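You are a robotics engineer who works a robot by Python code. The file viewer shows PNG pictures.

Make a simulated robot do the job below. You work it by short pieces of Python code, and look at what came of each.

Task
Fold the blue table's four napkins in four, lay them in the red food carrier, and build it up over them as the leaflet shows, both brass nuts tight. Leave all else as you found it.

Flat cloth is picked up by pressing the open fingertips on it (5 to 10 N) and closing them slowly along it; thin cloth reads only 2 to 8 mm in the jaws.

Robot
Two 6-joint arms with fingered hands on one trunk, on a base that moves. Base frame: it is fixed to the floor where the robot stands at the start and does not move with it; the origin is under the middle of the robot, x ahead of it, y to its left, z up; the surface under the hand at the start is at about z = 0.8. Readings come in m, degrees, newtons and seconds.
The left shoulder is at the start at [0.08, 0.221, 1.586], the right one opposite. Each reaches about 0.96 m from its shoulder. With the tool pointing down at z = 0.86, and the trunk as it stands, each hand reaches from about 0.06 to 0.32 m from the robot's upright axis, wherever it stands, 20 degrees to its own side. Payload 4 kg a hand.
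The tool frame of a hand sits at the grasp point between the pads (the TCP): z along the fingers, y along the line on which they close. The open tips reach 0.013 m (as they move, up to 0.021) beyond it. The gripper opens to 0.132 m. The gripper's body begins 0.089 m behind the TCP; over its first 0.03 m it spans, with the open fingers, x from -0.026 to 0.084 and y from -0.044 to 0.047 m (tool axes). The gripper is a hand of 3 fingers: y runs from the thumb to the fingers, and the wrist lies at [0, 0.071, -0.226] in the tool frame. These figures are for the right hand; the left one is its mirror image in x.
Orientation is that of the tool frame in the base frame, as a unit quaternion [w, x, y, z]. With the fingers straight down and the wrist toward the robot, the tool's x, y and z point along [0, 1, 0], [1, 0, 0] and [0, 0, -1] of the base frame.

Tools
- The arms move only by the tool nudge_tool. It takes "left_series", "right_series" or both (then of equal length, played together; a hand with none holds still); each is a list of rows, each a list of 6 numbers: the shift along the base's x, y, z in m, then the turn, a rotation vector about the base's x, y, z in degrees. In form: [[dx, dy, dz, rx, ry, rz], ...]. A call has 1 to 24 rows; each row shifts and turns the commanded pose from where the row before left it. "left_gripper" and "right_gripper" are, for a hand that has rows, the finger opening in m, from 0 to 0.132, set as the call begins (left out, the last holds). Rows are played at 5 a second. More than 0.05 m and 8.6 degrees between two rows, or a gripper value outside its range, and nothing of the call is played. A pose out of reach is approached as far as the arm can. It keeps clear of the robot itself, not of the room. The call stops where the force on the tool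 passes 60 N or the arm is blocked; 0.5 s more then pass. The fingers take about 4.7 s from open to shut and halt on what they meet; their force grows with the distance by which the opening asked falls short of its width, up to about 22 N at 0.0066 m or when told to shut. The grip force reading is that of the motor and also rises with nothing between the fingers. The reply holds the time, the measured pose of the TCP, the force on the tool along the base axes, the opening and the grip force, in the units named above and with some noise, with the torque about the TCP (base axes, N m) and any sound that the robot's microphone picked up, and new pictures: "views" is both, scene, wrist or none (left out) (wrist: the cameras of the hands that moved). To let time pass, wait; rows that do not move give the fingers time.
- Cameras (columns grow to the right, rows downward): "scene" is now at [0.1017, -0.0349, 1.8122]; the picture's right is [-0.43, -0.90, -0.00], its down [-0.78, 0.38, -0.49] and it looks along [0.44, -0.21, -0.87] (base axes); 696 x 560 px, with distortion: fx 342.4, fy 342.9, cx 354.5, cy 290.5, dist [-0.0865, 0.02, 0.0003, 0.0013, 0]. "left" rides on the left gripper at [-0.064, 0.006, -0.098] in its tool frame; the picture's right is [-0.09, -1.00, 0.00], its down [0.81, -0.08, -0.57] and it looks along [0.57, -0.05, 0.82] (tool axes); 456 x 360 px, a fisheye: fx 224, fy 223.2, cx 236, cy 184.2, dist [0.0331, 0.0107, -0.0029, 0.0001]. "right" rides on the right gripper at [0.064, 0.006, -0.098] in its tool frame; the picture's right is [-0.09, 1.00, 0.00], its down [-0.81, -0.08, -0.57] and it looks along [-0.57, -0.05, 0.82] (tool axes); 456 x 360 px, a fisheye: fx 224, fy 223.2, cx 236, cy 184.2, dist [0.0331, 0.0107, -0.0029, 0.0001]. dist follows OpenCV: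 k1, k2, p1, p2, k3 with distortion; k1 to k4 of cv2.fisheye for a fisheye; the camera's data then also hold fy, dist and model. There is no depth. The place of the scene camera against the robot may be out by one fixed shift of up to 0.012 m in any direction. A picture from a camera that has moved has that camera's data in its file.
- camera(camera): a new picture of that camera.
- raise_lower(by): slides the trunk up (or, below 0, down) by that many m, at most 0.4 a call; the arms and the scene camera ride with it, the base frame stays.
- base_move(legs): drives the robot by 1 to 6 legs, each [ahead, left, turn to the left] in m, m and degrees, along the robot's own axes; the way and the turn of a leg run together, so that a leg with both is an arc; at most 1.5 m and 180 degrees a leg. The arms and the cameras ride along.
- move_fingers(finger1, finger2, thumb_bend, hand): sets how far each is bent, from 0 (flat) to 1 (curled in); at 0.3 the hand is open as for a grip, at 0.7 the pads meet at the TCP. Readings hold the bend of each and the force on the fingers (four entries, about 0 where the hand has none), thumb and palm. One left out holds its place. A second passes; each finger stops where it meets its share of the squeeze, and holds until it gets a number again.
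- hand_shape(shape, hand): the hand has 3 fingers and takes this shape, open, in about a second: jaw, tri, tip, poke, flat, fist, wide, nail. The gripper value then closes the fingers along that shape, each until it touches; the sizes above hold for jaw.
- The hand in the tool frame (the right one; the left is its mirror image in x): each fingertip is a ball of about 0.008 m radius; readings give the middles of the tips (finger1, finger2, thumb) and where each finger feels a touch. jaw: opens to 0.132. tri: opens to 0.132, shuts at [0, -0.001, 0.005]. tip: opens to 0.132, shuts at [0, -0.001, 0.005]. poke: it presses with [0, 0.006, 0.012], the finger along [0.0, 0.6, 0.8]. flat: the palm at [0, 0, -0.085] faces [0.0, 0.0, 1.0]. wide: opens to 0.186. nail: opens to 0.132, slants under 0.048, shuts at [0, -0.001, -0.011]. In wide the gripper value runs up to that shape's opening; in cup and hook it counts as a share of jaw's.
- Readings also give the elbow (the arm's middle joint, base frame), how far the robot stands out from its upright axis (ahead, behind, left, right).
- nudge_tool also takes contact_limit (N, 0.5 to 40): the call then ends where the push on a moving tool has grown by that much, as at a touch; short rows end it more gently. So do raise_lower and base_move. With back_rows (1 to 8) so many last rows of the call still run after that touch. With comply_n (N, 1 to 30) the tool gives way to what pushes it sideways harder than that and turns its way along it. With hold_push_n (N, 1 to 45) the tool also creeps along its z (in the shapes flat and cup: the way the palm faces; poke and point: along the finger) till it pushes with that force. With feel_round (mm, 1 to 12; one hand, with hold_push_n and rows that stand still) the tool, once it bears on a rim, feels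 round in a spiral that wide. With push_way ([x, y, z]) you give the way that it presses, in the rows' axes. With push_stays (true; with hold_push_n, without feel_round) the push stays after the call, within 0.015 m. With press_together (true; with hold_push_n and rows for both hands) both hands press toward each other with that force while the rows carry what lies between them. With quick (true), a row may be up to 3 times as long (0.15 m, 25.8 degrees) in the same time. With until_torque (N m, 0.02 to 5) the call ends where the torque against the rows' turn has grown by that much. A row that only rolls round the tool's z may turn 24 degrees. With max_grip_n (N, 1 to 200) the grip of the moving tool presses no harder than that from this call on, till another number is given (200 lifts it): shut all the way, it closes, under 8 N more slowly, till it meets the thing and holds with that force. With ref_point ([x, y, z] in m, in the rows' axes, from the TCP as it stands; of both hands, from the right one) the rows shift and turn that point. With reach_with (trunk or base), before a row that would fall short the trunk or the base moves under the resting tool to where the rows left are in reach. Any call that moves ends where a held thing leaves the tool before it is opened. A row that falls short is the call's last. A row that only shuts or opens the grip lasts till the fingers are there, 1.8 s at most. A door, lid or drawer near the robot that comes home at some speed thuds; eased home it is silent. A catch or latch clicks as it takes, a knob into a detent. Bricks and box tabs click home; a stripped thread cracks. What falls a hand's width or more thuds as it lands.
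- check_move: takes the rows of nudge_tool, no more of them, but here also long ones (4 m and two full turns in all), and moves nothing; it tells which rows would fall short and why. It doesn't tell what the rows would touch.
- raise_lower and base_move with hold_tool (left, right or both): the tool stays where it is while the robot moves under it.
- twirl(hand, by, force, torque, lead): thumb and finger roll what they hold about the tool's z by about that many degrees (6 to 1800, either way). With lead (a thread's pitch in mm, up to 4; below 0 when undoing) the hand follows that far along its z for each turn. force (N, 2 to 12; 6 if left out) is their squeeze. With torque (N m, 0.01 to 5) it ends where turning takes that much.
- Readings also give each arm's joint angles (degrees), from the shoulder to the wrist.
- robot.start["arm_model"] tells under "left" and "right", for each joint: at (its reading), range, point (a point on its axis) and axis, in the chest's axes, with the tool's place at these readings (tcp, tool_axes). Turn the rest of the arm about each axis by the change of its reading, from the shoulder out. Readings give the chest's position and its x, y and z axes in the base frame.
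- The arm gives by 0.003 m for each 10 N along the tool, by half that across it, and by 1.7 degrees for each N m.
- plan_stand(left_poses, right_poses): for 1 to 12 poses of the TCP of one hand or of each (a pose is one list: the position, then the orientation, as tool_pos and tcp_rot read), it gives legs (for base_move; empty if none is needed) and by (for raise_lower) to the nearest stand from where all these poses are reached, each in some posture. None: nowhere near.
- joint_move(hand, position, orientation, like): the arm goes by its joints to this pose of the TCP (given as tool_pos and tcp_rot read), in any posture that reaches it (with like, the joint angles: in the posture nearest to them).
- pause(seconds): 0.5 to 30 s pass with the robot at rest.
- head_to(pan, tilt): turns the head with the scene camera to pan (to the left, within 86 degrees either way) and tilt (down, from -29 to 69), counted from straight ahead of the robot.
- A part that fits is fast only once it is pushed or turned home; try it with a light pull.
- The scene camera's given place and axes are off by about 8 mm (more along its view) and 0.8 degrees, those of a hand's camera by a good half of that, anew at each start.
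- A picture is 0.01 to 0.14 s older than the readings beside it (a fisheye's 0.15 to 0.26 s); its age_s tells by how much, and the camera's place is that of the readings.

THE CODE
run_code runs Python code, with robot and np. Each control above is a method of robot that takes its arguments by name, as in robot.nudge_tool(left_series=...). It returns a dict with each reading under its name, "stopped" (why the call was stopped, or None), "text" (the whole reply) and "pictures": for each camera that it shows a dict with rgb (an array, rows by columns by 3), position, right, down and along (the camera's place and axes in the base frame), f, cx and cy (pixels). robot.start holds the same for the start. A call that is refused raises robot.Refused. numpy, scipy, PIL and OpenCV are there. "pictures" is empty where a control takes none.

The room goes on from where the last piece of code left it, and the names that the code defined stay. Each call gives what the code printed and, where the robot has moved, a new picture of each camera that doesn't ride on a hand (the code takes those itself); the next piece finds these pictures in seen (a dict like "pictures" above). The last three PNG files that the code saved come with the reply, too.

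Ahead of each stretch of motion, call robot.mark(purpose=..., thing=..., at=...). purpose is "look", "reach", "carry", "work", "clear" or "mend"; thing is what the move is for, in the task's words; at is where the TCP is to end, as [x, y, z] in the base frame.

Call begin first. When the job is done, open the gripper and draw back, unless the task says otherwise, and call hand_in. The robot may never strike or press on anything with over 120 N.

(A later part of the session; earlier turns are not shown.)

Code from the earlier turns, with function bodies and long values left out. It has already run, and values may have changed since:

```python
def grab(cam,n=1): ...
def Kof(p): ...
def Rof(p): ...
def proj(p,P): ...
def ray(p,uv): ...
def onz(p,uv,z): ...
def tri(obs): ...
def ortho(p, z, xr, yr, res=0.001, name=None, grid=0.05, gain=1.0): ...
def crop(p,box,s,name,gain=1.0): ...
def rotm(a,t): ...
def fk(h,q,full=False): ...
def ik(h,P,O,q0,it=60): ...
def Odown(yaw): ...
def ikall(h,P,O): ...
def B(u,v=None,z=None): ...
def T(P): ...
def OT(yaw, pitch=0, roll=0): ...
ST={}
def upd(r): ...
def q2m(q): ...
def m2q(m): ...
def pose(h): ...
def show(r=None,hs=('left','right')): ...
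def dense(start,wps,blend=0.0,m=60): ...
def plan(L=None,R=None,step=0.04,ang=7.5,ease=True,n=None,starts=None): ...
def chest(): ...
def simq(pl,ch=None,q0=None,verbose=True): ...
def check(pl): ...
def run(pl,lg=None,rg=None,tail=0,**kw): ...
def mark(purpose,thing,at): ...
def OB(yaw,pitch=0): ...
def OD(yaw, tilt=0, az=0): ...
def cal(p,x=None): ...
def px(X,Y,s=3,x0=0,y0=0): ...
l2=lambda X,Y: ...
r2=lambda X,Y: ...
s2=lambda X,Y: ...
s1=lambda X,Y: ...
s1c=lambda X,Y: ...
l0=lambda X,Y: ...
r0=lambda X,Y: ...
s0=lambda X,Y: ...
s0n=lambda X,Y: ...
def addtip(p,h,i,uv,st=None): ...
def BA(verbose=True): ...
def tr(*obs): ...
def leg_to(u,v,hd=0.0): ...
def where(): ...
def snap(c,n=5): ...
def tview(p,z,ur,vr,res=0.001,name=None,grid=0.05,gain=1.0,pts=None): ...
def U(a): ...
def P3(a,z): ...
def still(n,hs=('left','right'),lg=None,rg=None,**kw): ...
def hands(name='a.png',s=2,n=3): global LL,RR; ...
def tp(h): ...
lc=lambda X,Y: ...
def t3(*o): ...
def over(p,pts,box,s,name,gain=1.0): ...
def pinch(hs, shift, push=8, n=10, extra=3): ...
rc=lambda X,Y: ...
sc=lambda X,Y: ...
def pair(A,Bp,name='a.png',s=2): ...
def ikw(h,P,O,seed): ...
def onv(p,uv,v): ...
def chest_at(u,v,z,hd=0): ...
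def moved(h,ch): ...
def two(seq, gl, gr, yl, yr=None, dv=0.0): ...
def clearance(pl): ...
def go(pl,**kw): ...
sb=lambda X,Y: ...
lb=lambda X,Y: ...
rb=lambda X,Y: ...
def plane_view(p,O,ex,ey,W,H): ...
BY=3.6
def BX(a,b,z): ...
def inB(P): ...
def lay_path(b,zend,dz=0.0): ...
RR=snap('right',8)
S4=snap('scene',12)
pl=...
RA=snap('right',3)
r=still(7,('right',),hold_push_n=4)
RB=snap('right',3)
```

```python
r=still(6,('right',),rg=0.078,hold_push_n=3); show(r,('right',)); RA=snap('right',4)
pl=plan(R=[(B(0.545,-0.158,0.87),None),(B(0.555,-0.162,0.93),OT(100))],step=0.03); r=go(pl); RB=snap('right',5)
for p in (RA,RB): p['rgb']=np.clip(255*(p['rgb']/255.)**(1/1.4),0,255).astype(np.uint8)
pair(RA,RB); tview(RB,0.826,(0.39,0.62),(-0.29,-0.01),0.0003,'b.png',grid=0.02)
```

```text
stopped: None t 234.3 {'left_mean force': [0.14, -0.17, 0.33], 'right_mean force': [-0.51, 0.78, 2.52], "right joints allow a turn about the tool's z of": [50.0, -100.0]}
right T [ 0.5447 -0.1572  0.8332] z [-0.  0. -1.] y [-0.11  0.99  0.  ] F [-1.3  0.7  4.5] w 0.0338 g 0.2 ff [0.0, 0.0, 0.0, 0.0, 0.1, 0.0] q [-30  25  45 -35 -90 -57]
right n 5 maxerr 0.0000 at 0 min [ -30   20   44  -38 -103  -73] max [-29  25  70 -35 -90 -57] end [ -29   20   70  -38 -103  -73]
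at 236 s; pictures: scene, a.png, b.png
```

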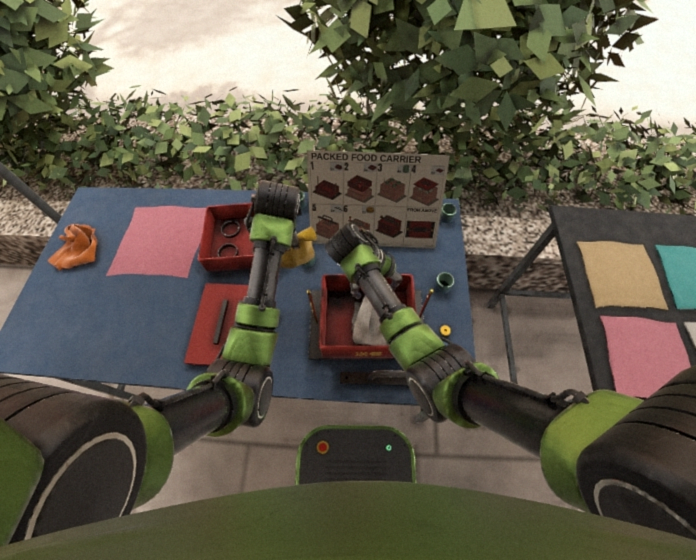

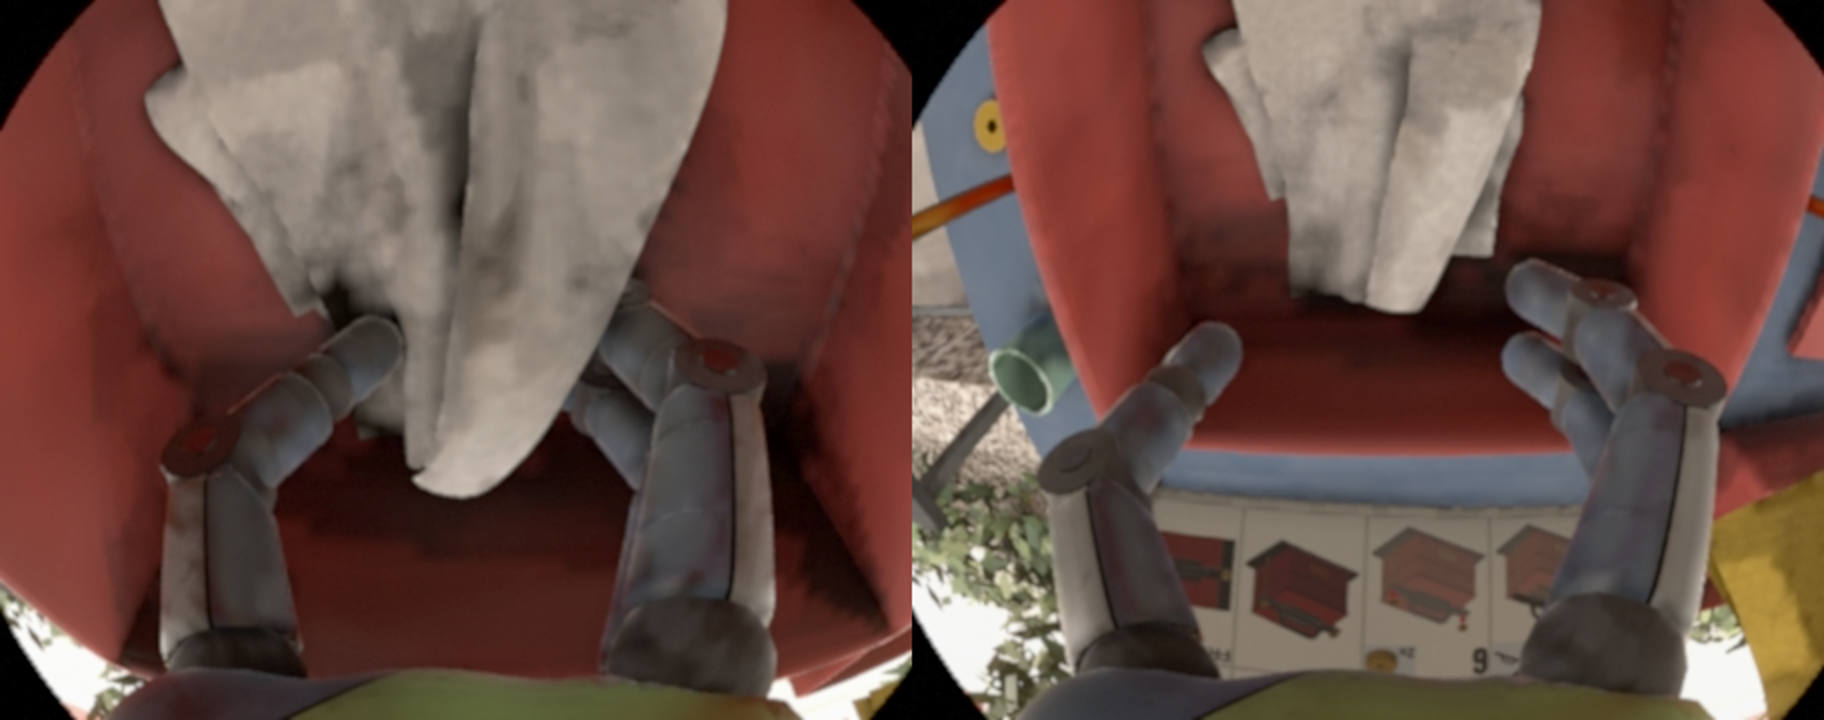

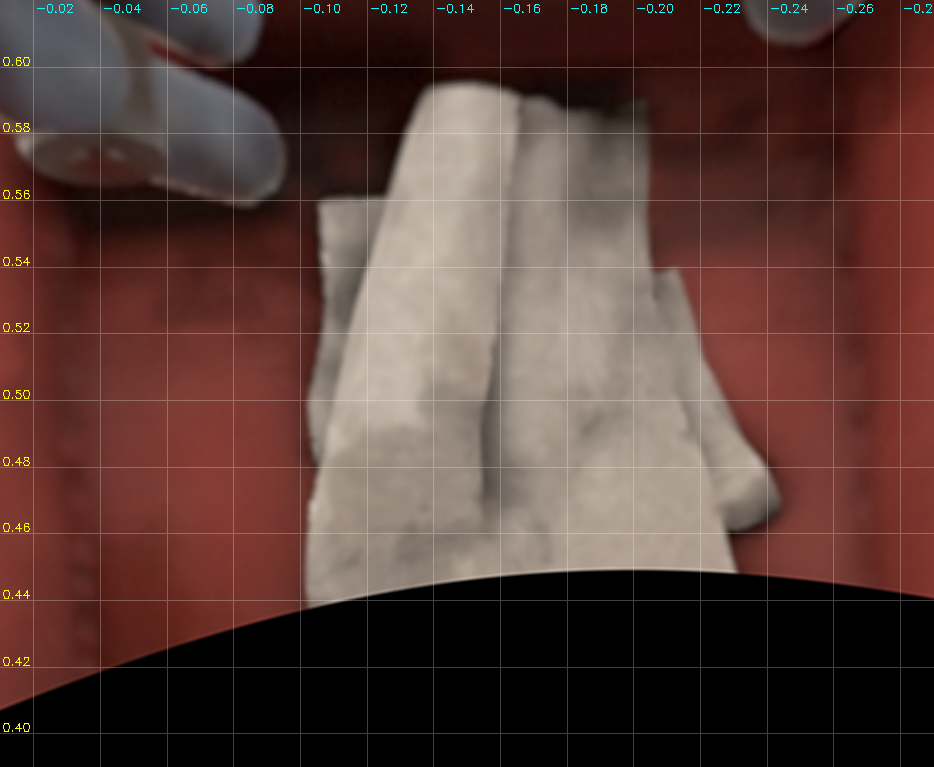

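```python
mark('mend','white napkin',B(0.568,-0.15,0.845))
Rhi=RB
pl=plan(R=[(B(0.566,-0.148,0.885),OT(97))],step=0.025); r=go(pl,rg=0.05,tail=1); show(r,('right',)); RB=snap('right',6); S4=snap('scene',8)
crop(Rhi,(130,60,350,220),5,'a.png',1.2); crop(RB,(120,80,360,260),5,'b.png',1.6); crop(S4,(315,265,425,360),9,'c.png',1.2)
```

```text
right n 3 maxerr 0.0000 at 2 min [ -29   19   54  -38 -103  -72] max [-29  25  70 -36 -97 -63] end [-29  25  54 -36 -97 -63]
stopped: None t 237.1 {"right joints allow a turn about the tool's z of": [240.0, -100.0]}
right T [ 0.5661 -0.1479  0.8853] z [-0.  0. -1.] y [-0.12  0.99  0.  ] F [-0.4  0.4  0.8] w 0.0502 g 0.0 ff [0.0, 0.0, 0.0, 0.1, 0.1, 0.0] q [-30  25  54 -36 -97 -64]
at 237 s; pictures: scene, a.png, b.png, c.png
```

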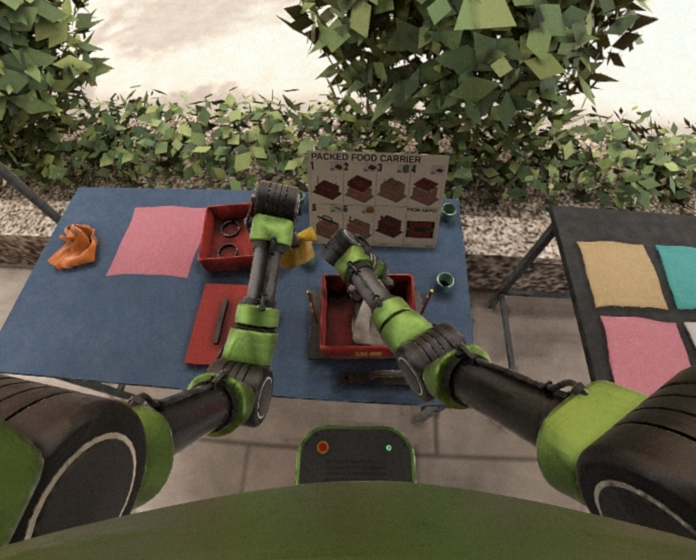

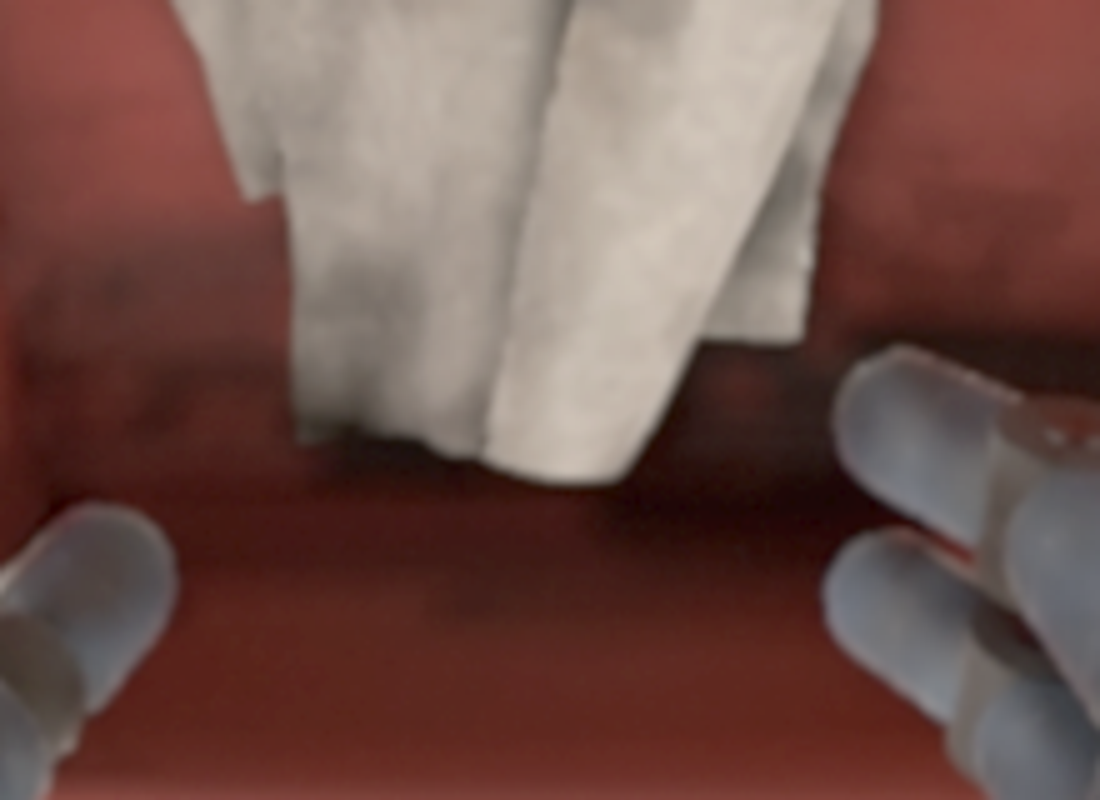

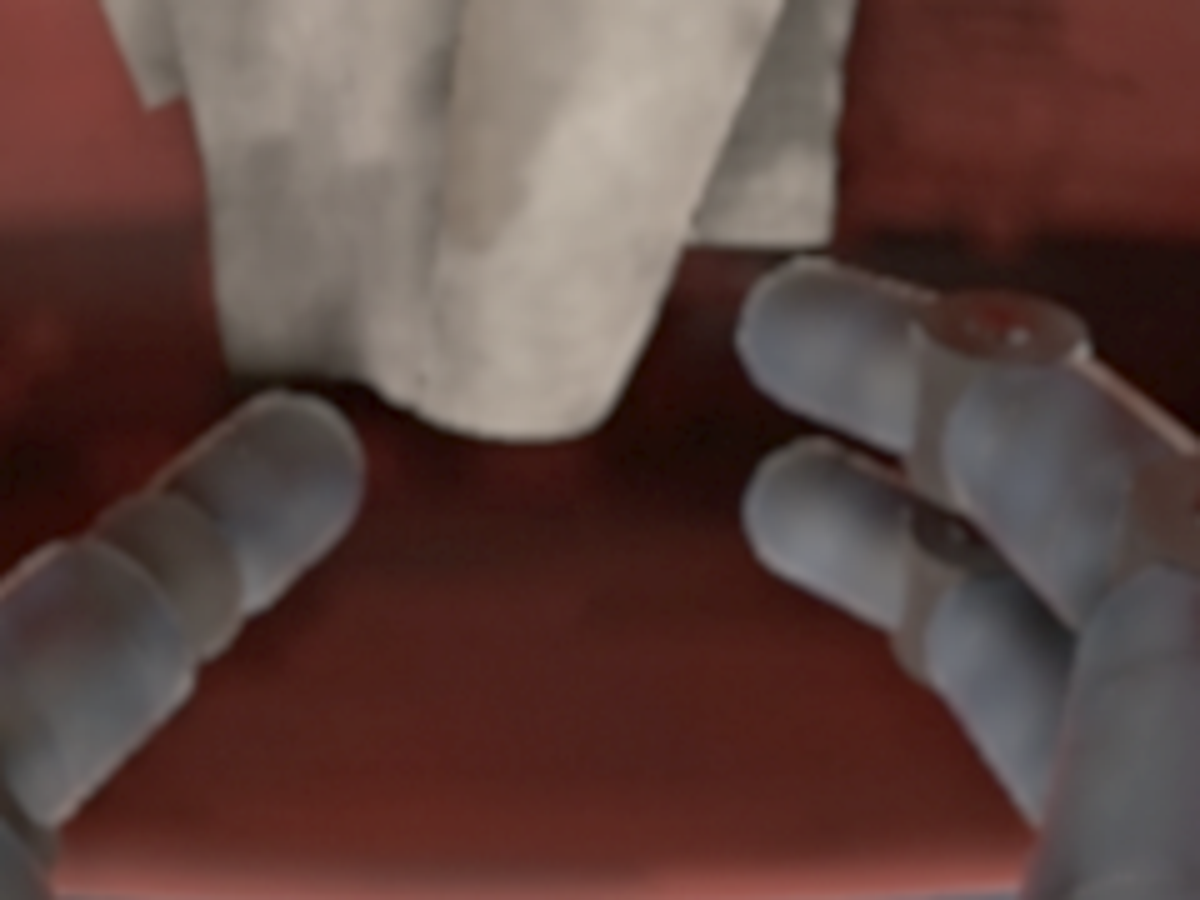

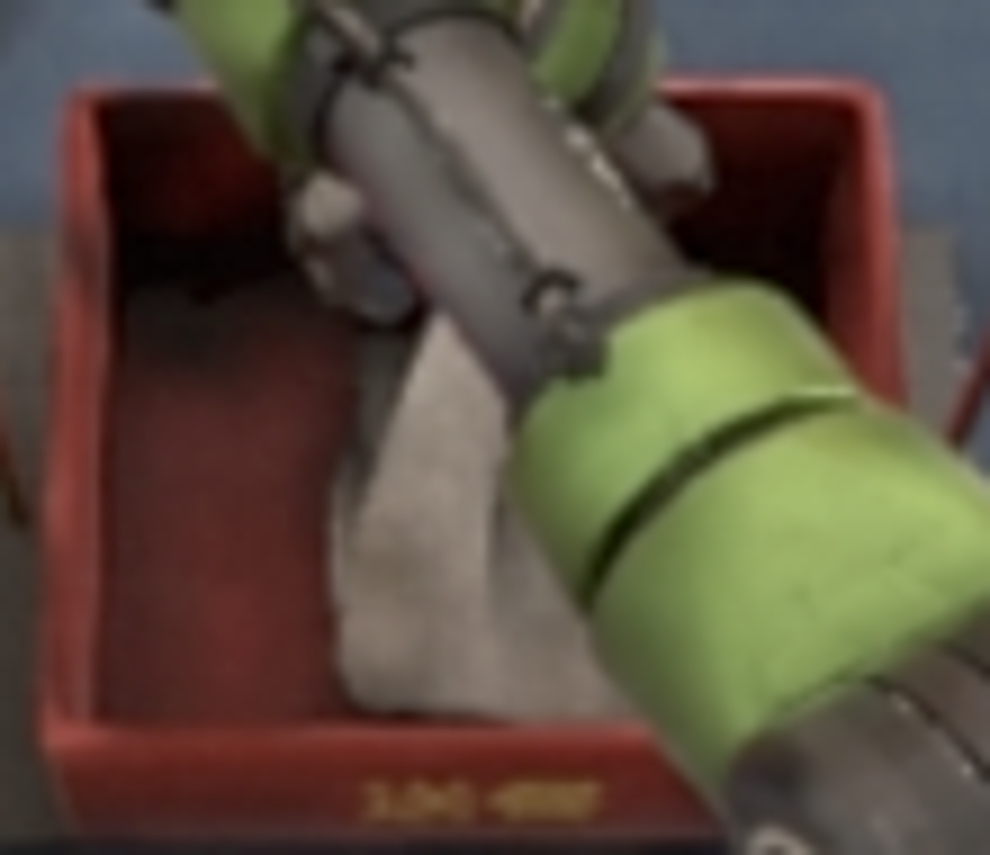

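```python
h_=lambda X,Y:(Rhi,px(X,Y,5,130,60)); l_=lambda X,Y:(RB,px(X,Y,5,120,80))
for n,o in dict(endL=(h_(622,478),l_(603,426)),endM=(h_(555,484),l_(520,441)),endR=(h_(487,455),l_(420,412)),bot=(h_(803,342),l_(830,247)),cR=(h_(298,443),l_(228,372)),notch=(h_(250,200),l_(148,108))).items(): print(n,*t3(*o))
```

```text
endL [ 0.5798 -0.1407  0.8506] [0.0009, 0.0009]
endM [ 0.5821 -0.1525  0.851 ] [0.0007, 0.0007]
endR [ 0.5716 -0.1651  0.862 ] [0.0007, 0.0007]
bot [ 0.5491 -0.1136  0.8555] [0.0004, 0.0004]
cR [ 0.5902 -0.2049  0.8195] [0.0027, 0.0027]
notch [ 0.5415 -0.2144  0.8161] [0.0004, 0.0004]
at 237 s; pictures: none, as the robot has not moved
```

```python
pl=plan(R=[(B(0.568,-0.150,0.843),OT(94))],step=0.015); r=go(pl,contact_limit=4); show(r,('right',))
r=still(7,('right',),rg=0,max_grip_n=200); show(r,('right',)); print(ST['right_fingertips']); RA=snap('right',3)
pl=plan(R=[(B(0.56,-0.150,0.88),None),(B(0.535,-0.155,0.95),OT(110))],step=0.02); r=go(pl); show(r,('right',)); RB=snap('right',3)
for p in (RA,RB): p['rgb']=np.clip(255*(p['rgb']/255.)**(1/1.3),0,255).astype(np.uint8)
pair(RA,RB); S4=snap('scene',6); crop(S4,(300,230,440,370),7,'c.png',1.2)
```

```text
right n 4 maxerr 0.0000 at 3 min [-29  25  37 -36 -97 -64] max [-29  31  54 -35 -89 -55] end [-29  31  37 -35 -89 -55]
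stopped: None t 239.4 {"right joints allow a turn about the tool's z of": [20.0, -100.0]}
right T [ 0.5684 -0.1501  0.8425] z [ 0.01 -0.   -1.  ] y [-0.07  1.   -0.  ] F [-0.1  0.7  0. ] w 0.0502 g 0.0 ff [0.0, 0.0, 0.0, 0.0, 0.0, 0.0] q [-29  30  38 -35 -89 -55]
stopped: None t 243.8 {'left_mean force': [-0.19, -0.45, 0.01], 'right_mean force': [0.02, 0.75, 0.17], "right joints allow a turn about the tool's z of": [20.0, -100.0]}
right T [ 0.5684 -0.15    0.8423] z [ 0.01 -0.   -1.  ] y [-0.07  1.   -0.  ] F [-0.2  0.9  0. ] w 0.0 g 21.5 ff [0.0, 0.2, 0.1, 0.0, 0.1, 0.0] q [-29  30  38 -35 -89 -55]
[[0.0124, 0.0091, 0.0055], [-0.0127, 0.0053, 0.0048], [0.0001, -0.0041, 0.0051]]
right n 7 maxerr 0.0000 at 0 min [ -31   15   37  -40 -103  -82] max [-29  31  80 -35 -89 -55] end [ -31   15   80  -40 -103  -82]
stopped: None t 245.8 {"right joints allow a turn about the tool's z of": [20.0, -90.0]}
right T [ 0.5351 -0.1553  0.9502] z [-0. -0. -1.] y [-0.34  0.94 -0.  ] F [0.  0.8 0.2] w 0.0 g 22.0 ff [0.0, 0.1, 0.0, 0.0, 0.1, 0.0] q [ -32   15   80  -40 -103  -82]
at 246 s; pictures: scene, a.png, c.png
```

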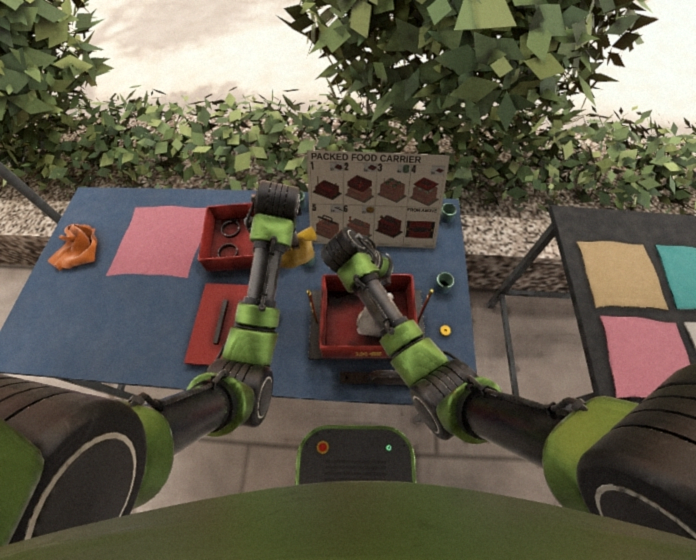

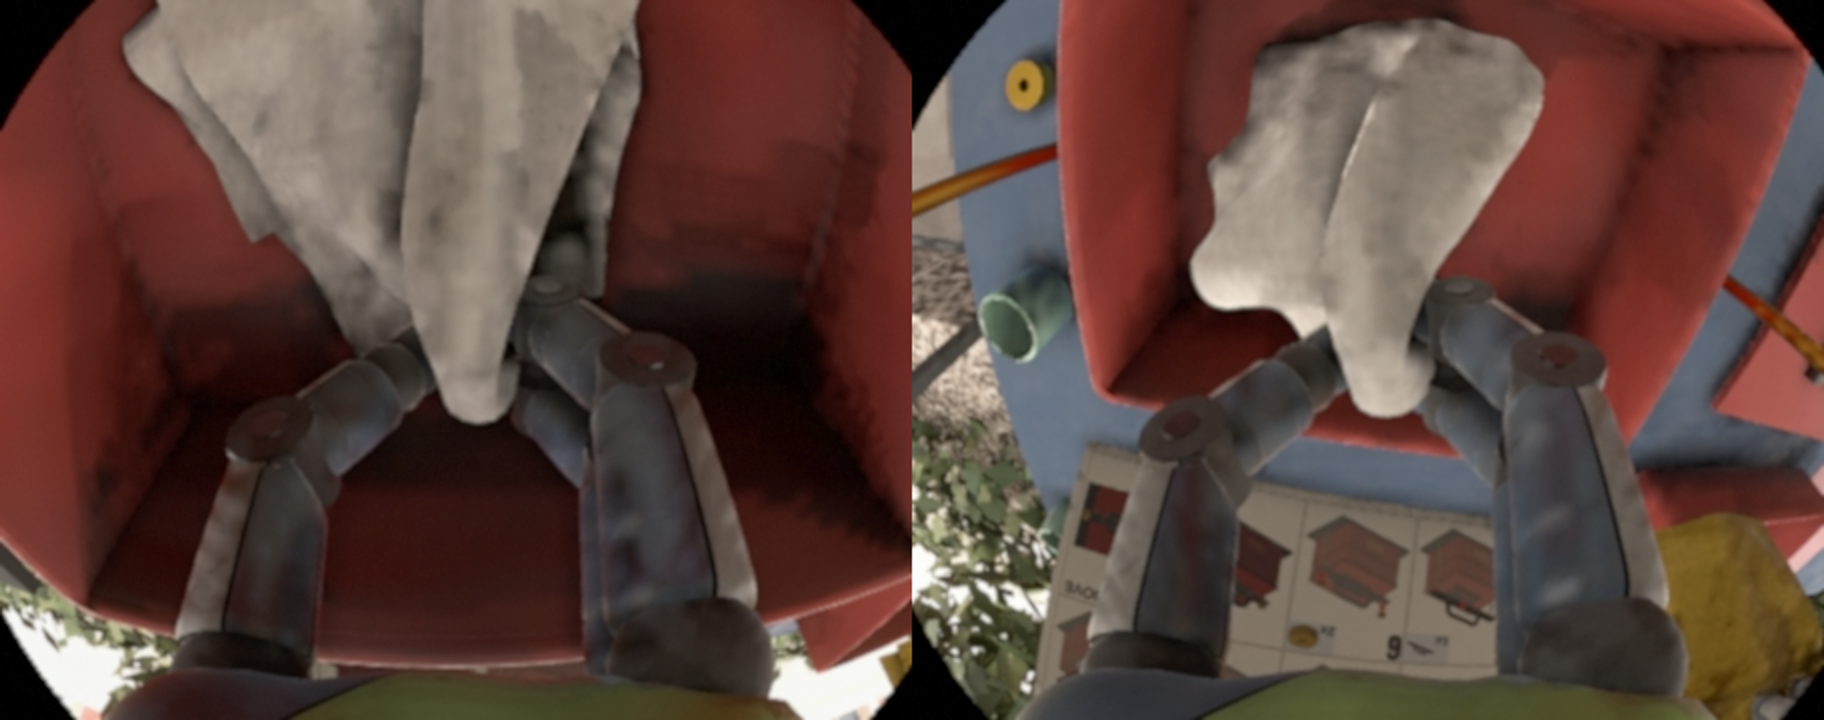

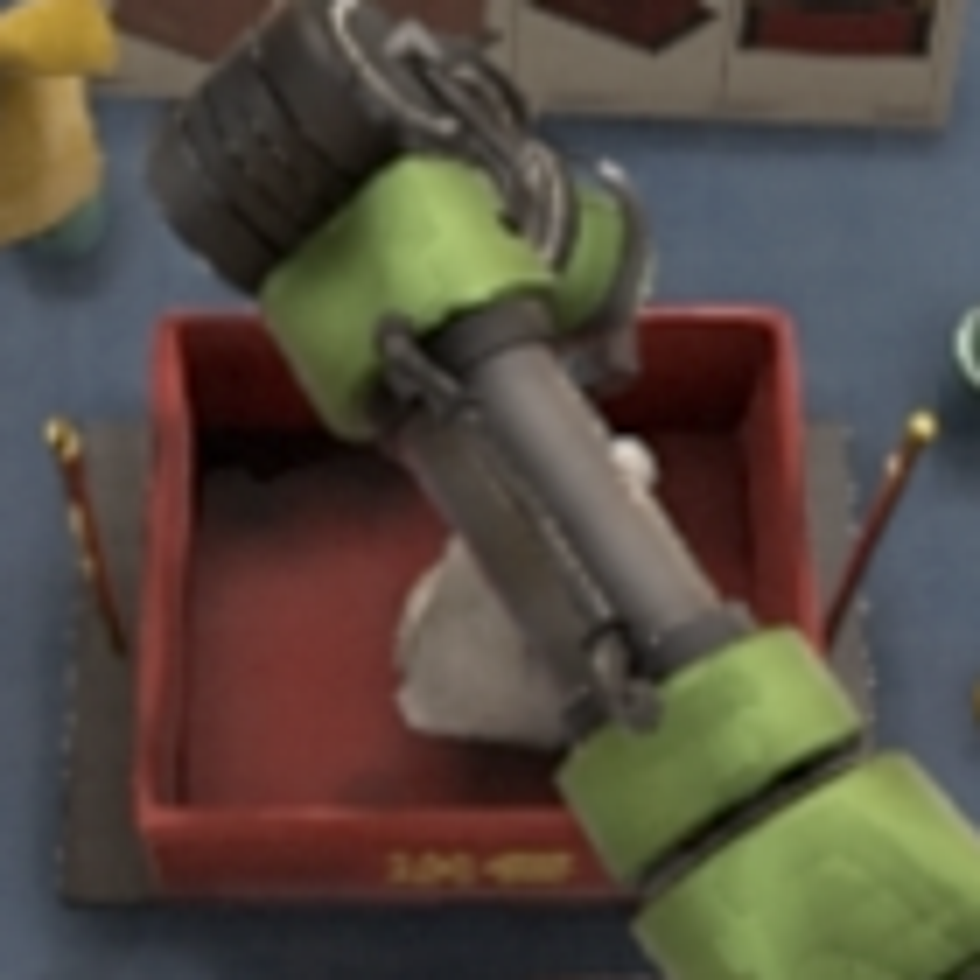

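```python
where()
S=snap('scene',2)
crop(S,(0,0,696,560),2,'s.png')
hands('h.png')
```

```text
base [ 0.026  -0.1411] hd 2.7 chest z 1.5363
at 246 s; pictures: s.png, h.png
```

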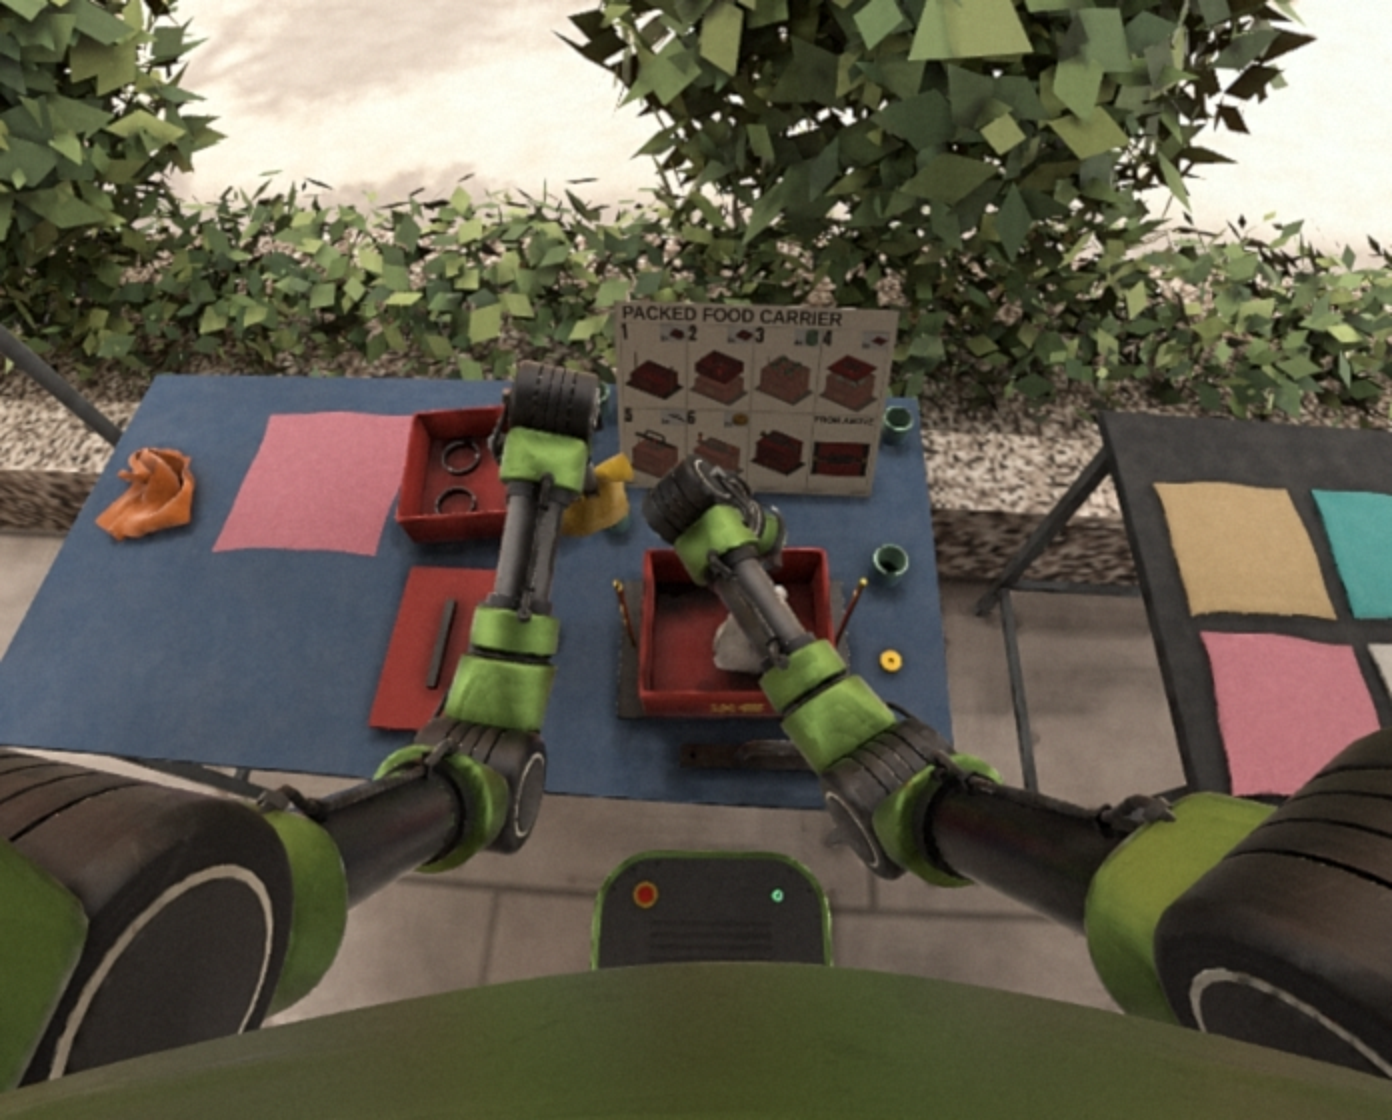

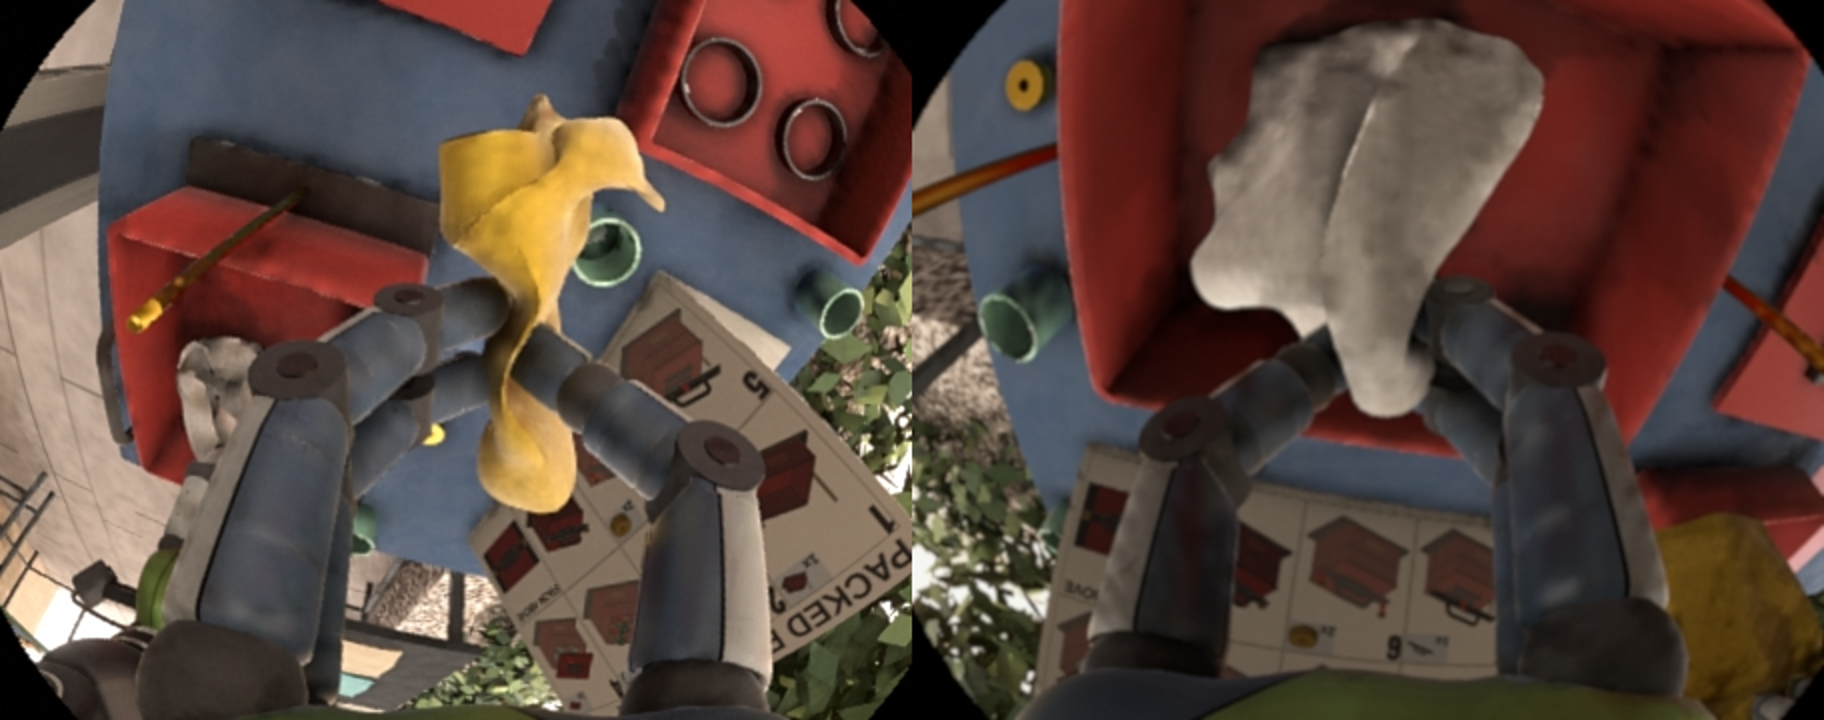

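```python
print(ST['text'][:1800] if 'text' in ST else ST.keys())
for h in('left','right'): print(h,tp(h),np.round(ST[h+'_joint angles']))
for pth in ([(B(0.53,-0.16,1.05),OT(110,10)),(B(0.51,-0.17,1.16),OT(110,30)),(B(0.48,-0.20,1.25),OT(110,50)),(B(0.42,-0.36,1.27),OT(100,55))],
            [(B(0.53,-0.16,1.05),OT(110,10)),(B(0.52,-0.17,1.16),OT(110,30)),(B(0.51,-0.20,1.26),OT(105,50)),(B(0.50,-0.42,1.27),OT(95,55))]):
    pl=plan(R=pth); simq(pl); check(pl)
```

```text
dict_keys(['stopped', 'time_s', 'left_tool_pos', 'left_tcp_rot', 'left_ft_force', 'left_moment', 'left_width', 'left_grip_force', 'left_shape', 'left_bend', 'left_finger forces', 'left_fingertips', 'left_joint angles', 'left_elbow', 'right_tool_pos', 'right_tcp_rot', 'right_ft_force', 'right_moment', 'right_width', 'right_grip_force', 'right_shape', 'right_bend', 'right_finger forces', 'right_fingertips', 'right_joint angles', 'right_elbow', 'trunk travel left (down, up)', 'robot x, y, heading', 'stands out', 'chest position', 'chest axes', 'head pan, tilt', "left joints allow a turn about the tool's z of", "right joints allow a turn about the tool's z of", 'left_mean force', 'right_mean force', 'left_touch', 'stopped in row 3 (right hand)', 'right_touch'])
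left [0.61314241 0.05835753 1.047     ] [  -9.   13.    0.   99.  -15.  -75. -157.]
right [ 0.53506139 -0.15528003  0.9502    ] [ -32.   15.    0.   80.  -40. -103.  -82.]
right n 14 maxerr 0.1404 at 14 min [ -49  -33   80  -77 -111  -88] max [-28  15 147 -40 -91 -73] end [-28 -33 147 -64 -91 -73]
right hand would fall short: row 11, 12, 13, 14 (row 11: joint 3 at its end (1 is at the shoulder); short by 0.021 m and 1.0 degrees; the last pose is in reach with the trunk moved by -0.4 m; with reach_with the robot looks for a place from which the rows are in reach)
right fingertips at the last pose, as now bent (base frame): [[0.332, -0.435, 1.256], [0.345, -0.437, 1.276], [0.337, -0.446, 1.268]]
right n 15 maxerr 0.0614 at 15 min [ -43  -15   80  -74 -110  -88] max [  1  15 147 -40 -82 -82] end [  1 -15 147 -42 -82 -88]
right hand would fall short: row 12, 13, 14, 15 (row 12: joint 3 at its end (1 is at the shoulder); short by 0.024 m and 1.0 degrees; no clear posture reaches the last pose from here; it does with the base -0.071 m ahead and 0.071 to the left; it does with the tool turned by [-17.0, 1.0, -24.0] degrees about the base axes; with reach_with the robot looks for a place from which the rows are in reach)
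right fingertips at the last pose, as now bent (base frame): [[0.398, -0.51, 1.257], [0.411, -0.514, 1.277], [0.402, -0.522, 1.268]]
at 246 s; pictures: scene
```

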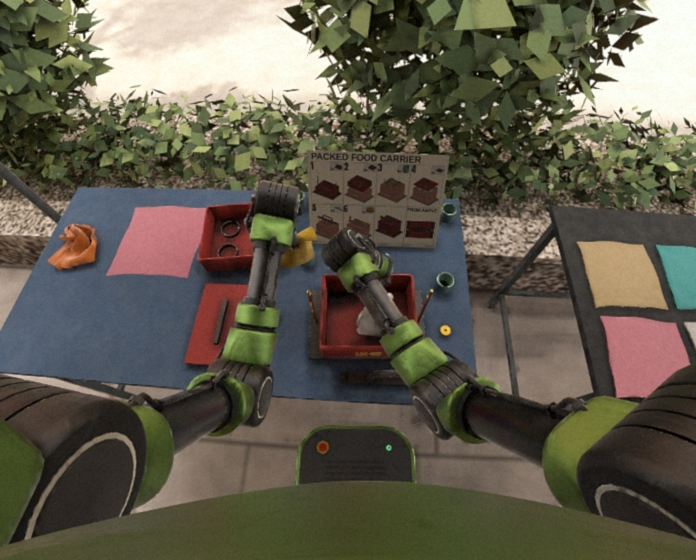

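```python
where()
for pth in ([(B(0.54,-0.16,1.05),OT(110,10)),(B(0.56,-0.165,1.15),OT(110,28)),(B(0.62,-0.18,1.25),OT(105,48)),(B(0.67,-0.28,1.27),OT(100,52)),(B(0.67,-0.44,1.27),OT(95,52))],
            [(B(0.54,-0.16,1.05),OT(110,10)),(B(0.56,-0.165,1.15),OT(110,28)),(B(0.62,-0.18,1.25),OT(110,48)),(B(0.67,-0.28,1.27),OT(110,52)),(B(0.67,-0.44,1.27),OT(110,52))]):
    pl=plan(R=pth); simq(pl); check(pl); clearance(pl)
```

```text
base [ 0.026  -0.1411] hd 2.7 chest z 1.5363
right n 16 maxerr 0.0000 at 2 min [ -36   11   80  -65 -109  -92] max [  5  15 126 -39 -83 -82] end [  5  12 126 -39 -83 -92]
every row is in reach
right fingertips at the last pose, as now bent (base frame): [[0.559, -0.565, 1.257], [0.573, -0.569, 1.276], [0.564, -0.577, 1.268]]
min axis distance between arms 0.138
right n 16 maxerr 0.0000 at 2 min [ -36    9   80  -65 -109 -103] max [  5  15 127 -37 -71 -82] end [   5    9  127  -37  -71 -103]
every row is in reach
right fingertips at the last pose, as now bent (base frame): [[0.558, -0.568, 1.256], [0.572, -0.566, 1.275], [0.565, -0.577, 1.268]]
min axis distance between arms 0.138
at 246 s; pictures: scene
```

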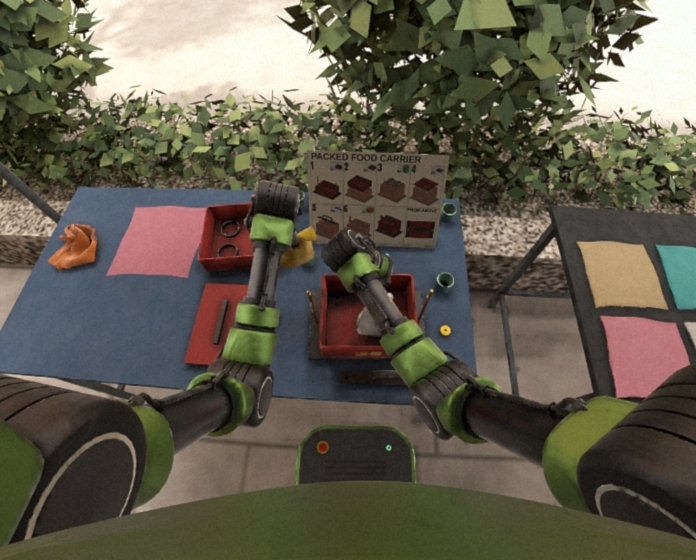

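```python
pth=[(B(0.54,-0.17,1.05),OT(110,10)),(B(0.56,-0.185,1.15),OT(110,28)),(B(0.62,-0.20,1.25),OT(108,48)),(B(0.67,-0.29,1.275),OT(104,52)),(B(0.67,-0.43,1.275),OT(100,52))]
pl=plan(R=pth,step=0.03); clearance(pl)
mark('mend','white napkin',pth[-1][0])
r=go(pl,tail=2); show(r,('left','right'))
S=snap('scene',2); crop(S,(250,100,600,420),3,'s.png'); hands('h.png')
```

```text
min axis distance between arms 0.144
right n 20 maxerr 0.0000 at 0 min [ -34    9   80  -64 -109  -95] max [  3  15 126 -39 -80 -82] end [  3  11 126 -39 -80 -95]
stopped: None t 251.2 {'left_mean force': [-0.18, -0.48, 0.02], 'right_mean force': [-0.77, 0.56, -1.19], "right joints allow a turn about the tool's z of": [50.0, -60.0]}
left T [0.6131 0.058  1.0471] z [-0.01 -0.   -1.  ] y [-0.95 -0.31  0.01] F [ 0.  -0.6  0.3] w 0.0065 g 22.0 ff [0.1, 0.0, 0.0, 0.0, 0.0, 0.0] q [  -9   13   99  -15  -75 -157]
right T [ 0.67   -0.4306  1.2752] z [ 0.79 -0.   -0.62] y [-0.11  0.98 -0.14] F [-0.7  0.2 -1.2] w 0.0 g 21.9 ff [0.0, 0.0, 0.0, 0.0, 0.0, 0.0] q [  3  11 127 -40 -80 -95]
at 252 s; pictures: scene, s.png, h.png
```

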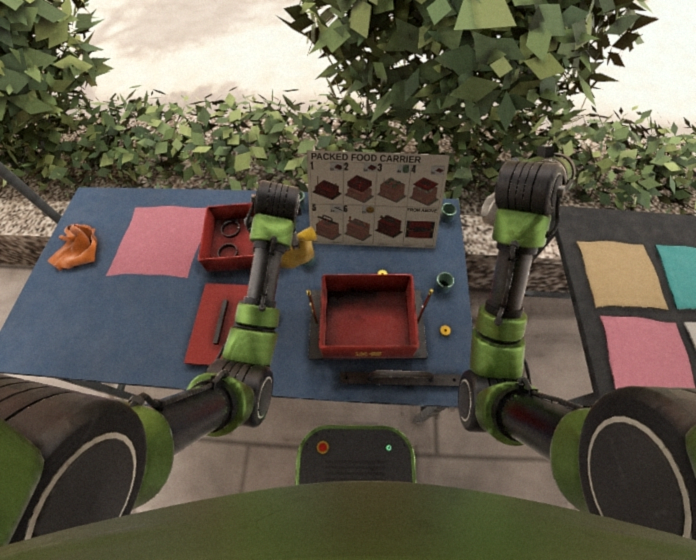

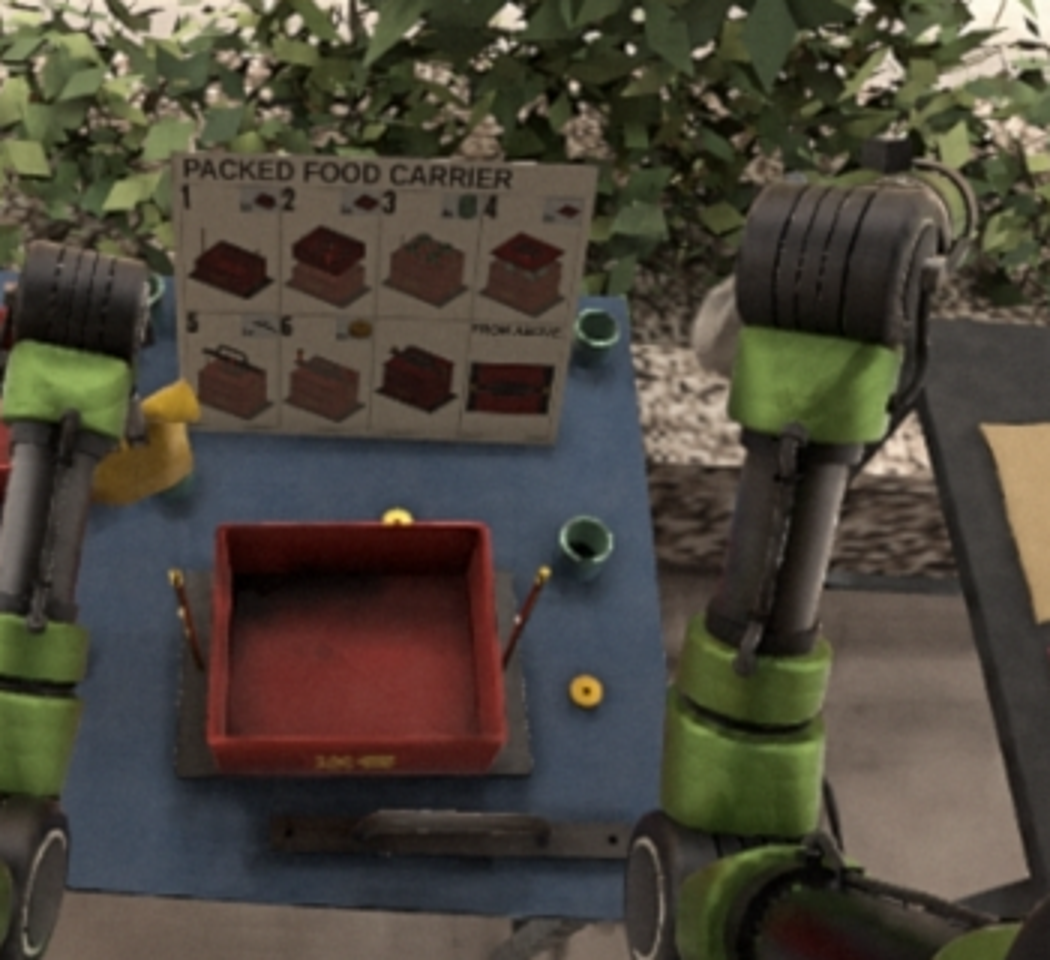

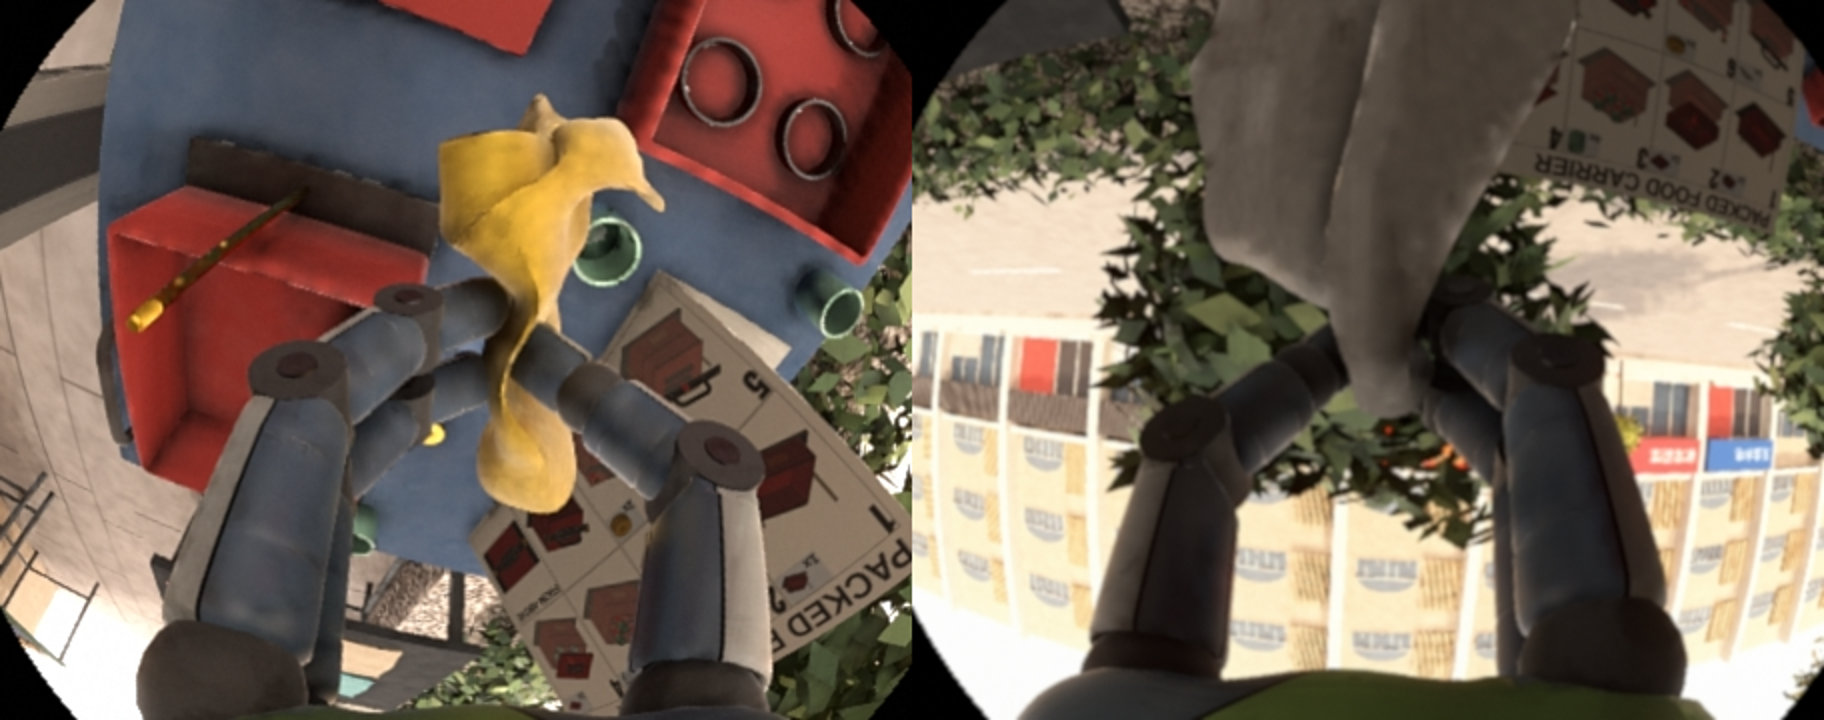

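```python
SE=S
pth=lay_path(0.03,0.843)
pl=plan(L=pth,step=0.025); clearance(pl)
mark('carry','yellow napkin',pth[-1][0])
r=go(pl,tail=1); show(r,('left',))
S=snap('scene',2); crop(S,(250,200,480,400),4,'s.png'); hands('h.png')
```

```text
min axis distance between arms 0.283
left n 22 maxerr 0.0002 at 22 min [ -37    0   81  -29  -75 -157] max [  -9   22   98  -15  -55 -133] end [ -37    0   81  -25  -55 -133]
stopped: None t 256.9 {"left joints allow a turn about the tool's z of": [20.0, -320.0]}
left T [ 0.4539 -0.1214  0.8428] z [-0.09  0.   -1.  ] y [-0.99 -0.06  0.09] F [0.6 0.  0.6] w 0.0065 g 22.1 ff [0.0, 0.0, 0.0, 0.1, 0.1, 0.1] q [ -37    0   81  -26  -56 -132]
at 257 s; pictures: scene, s.png, h.png
```

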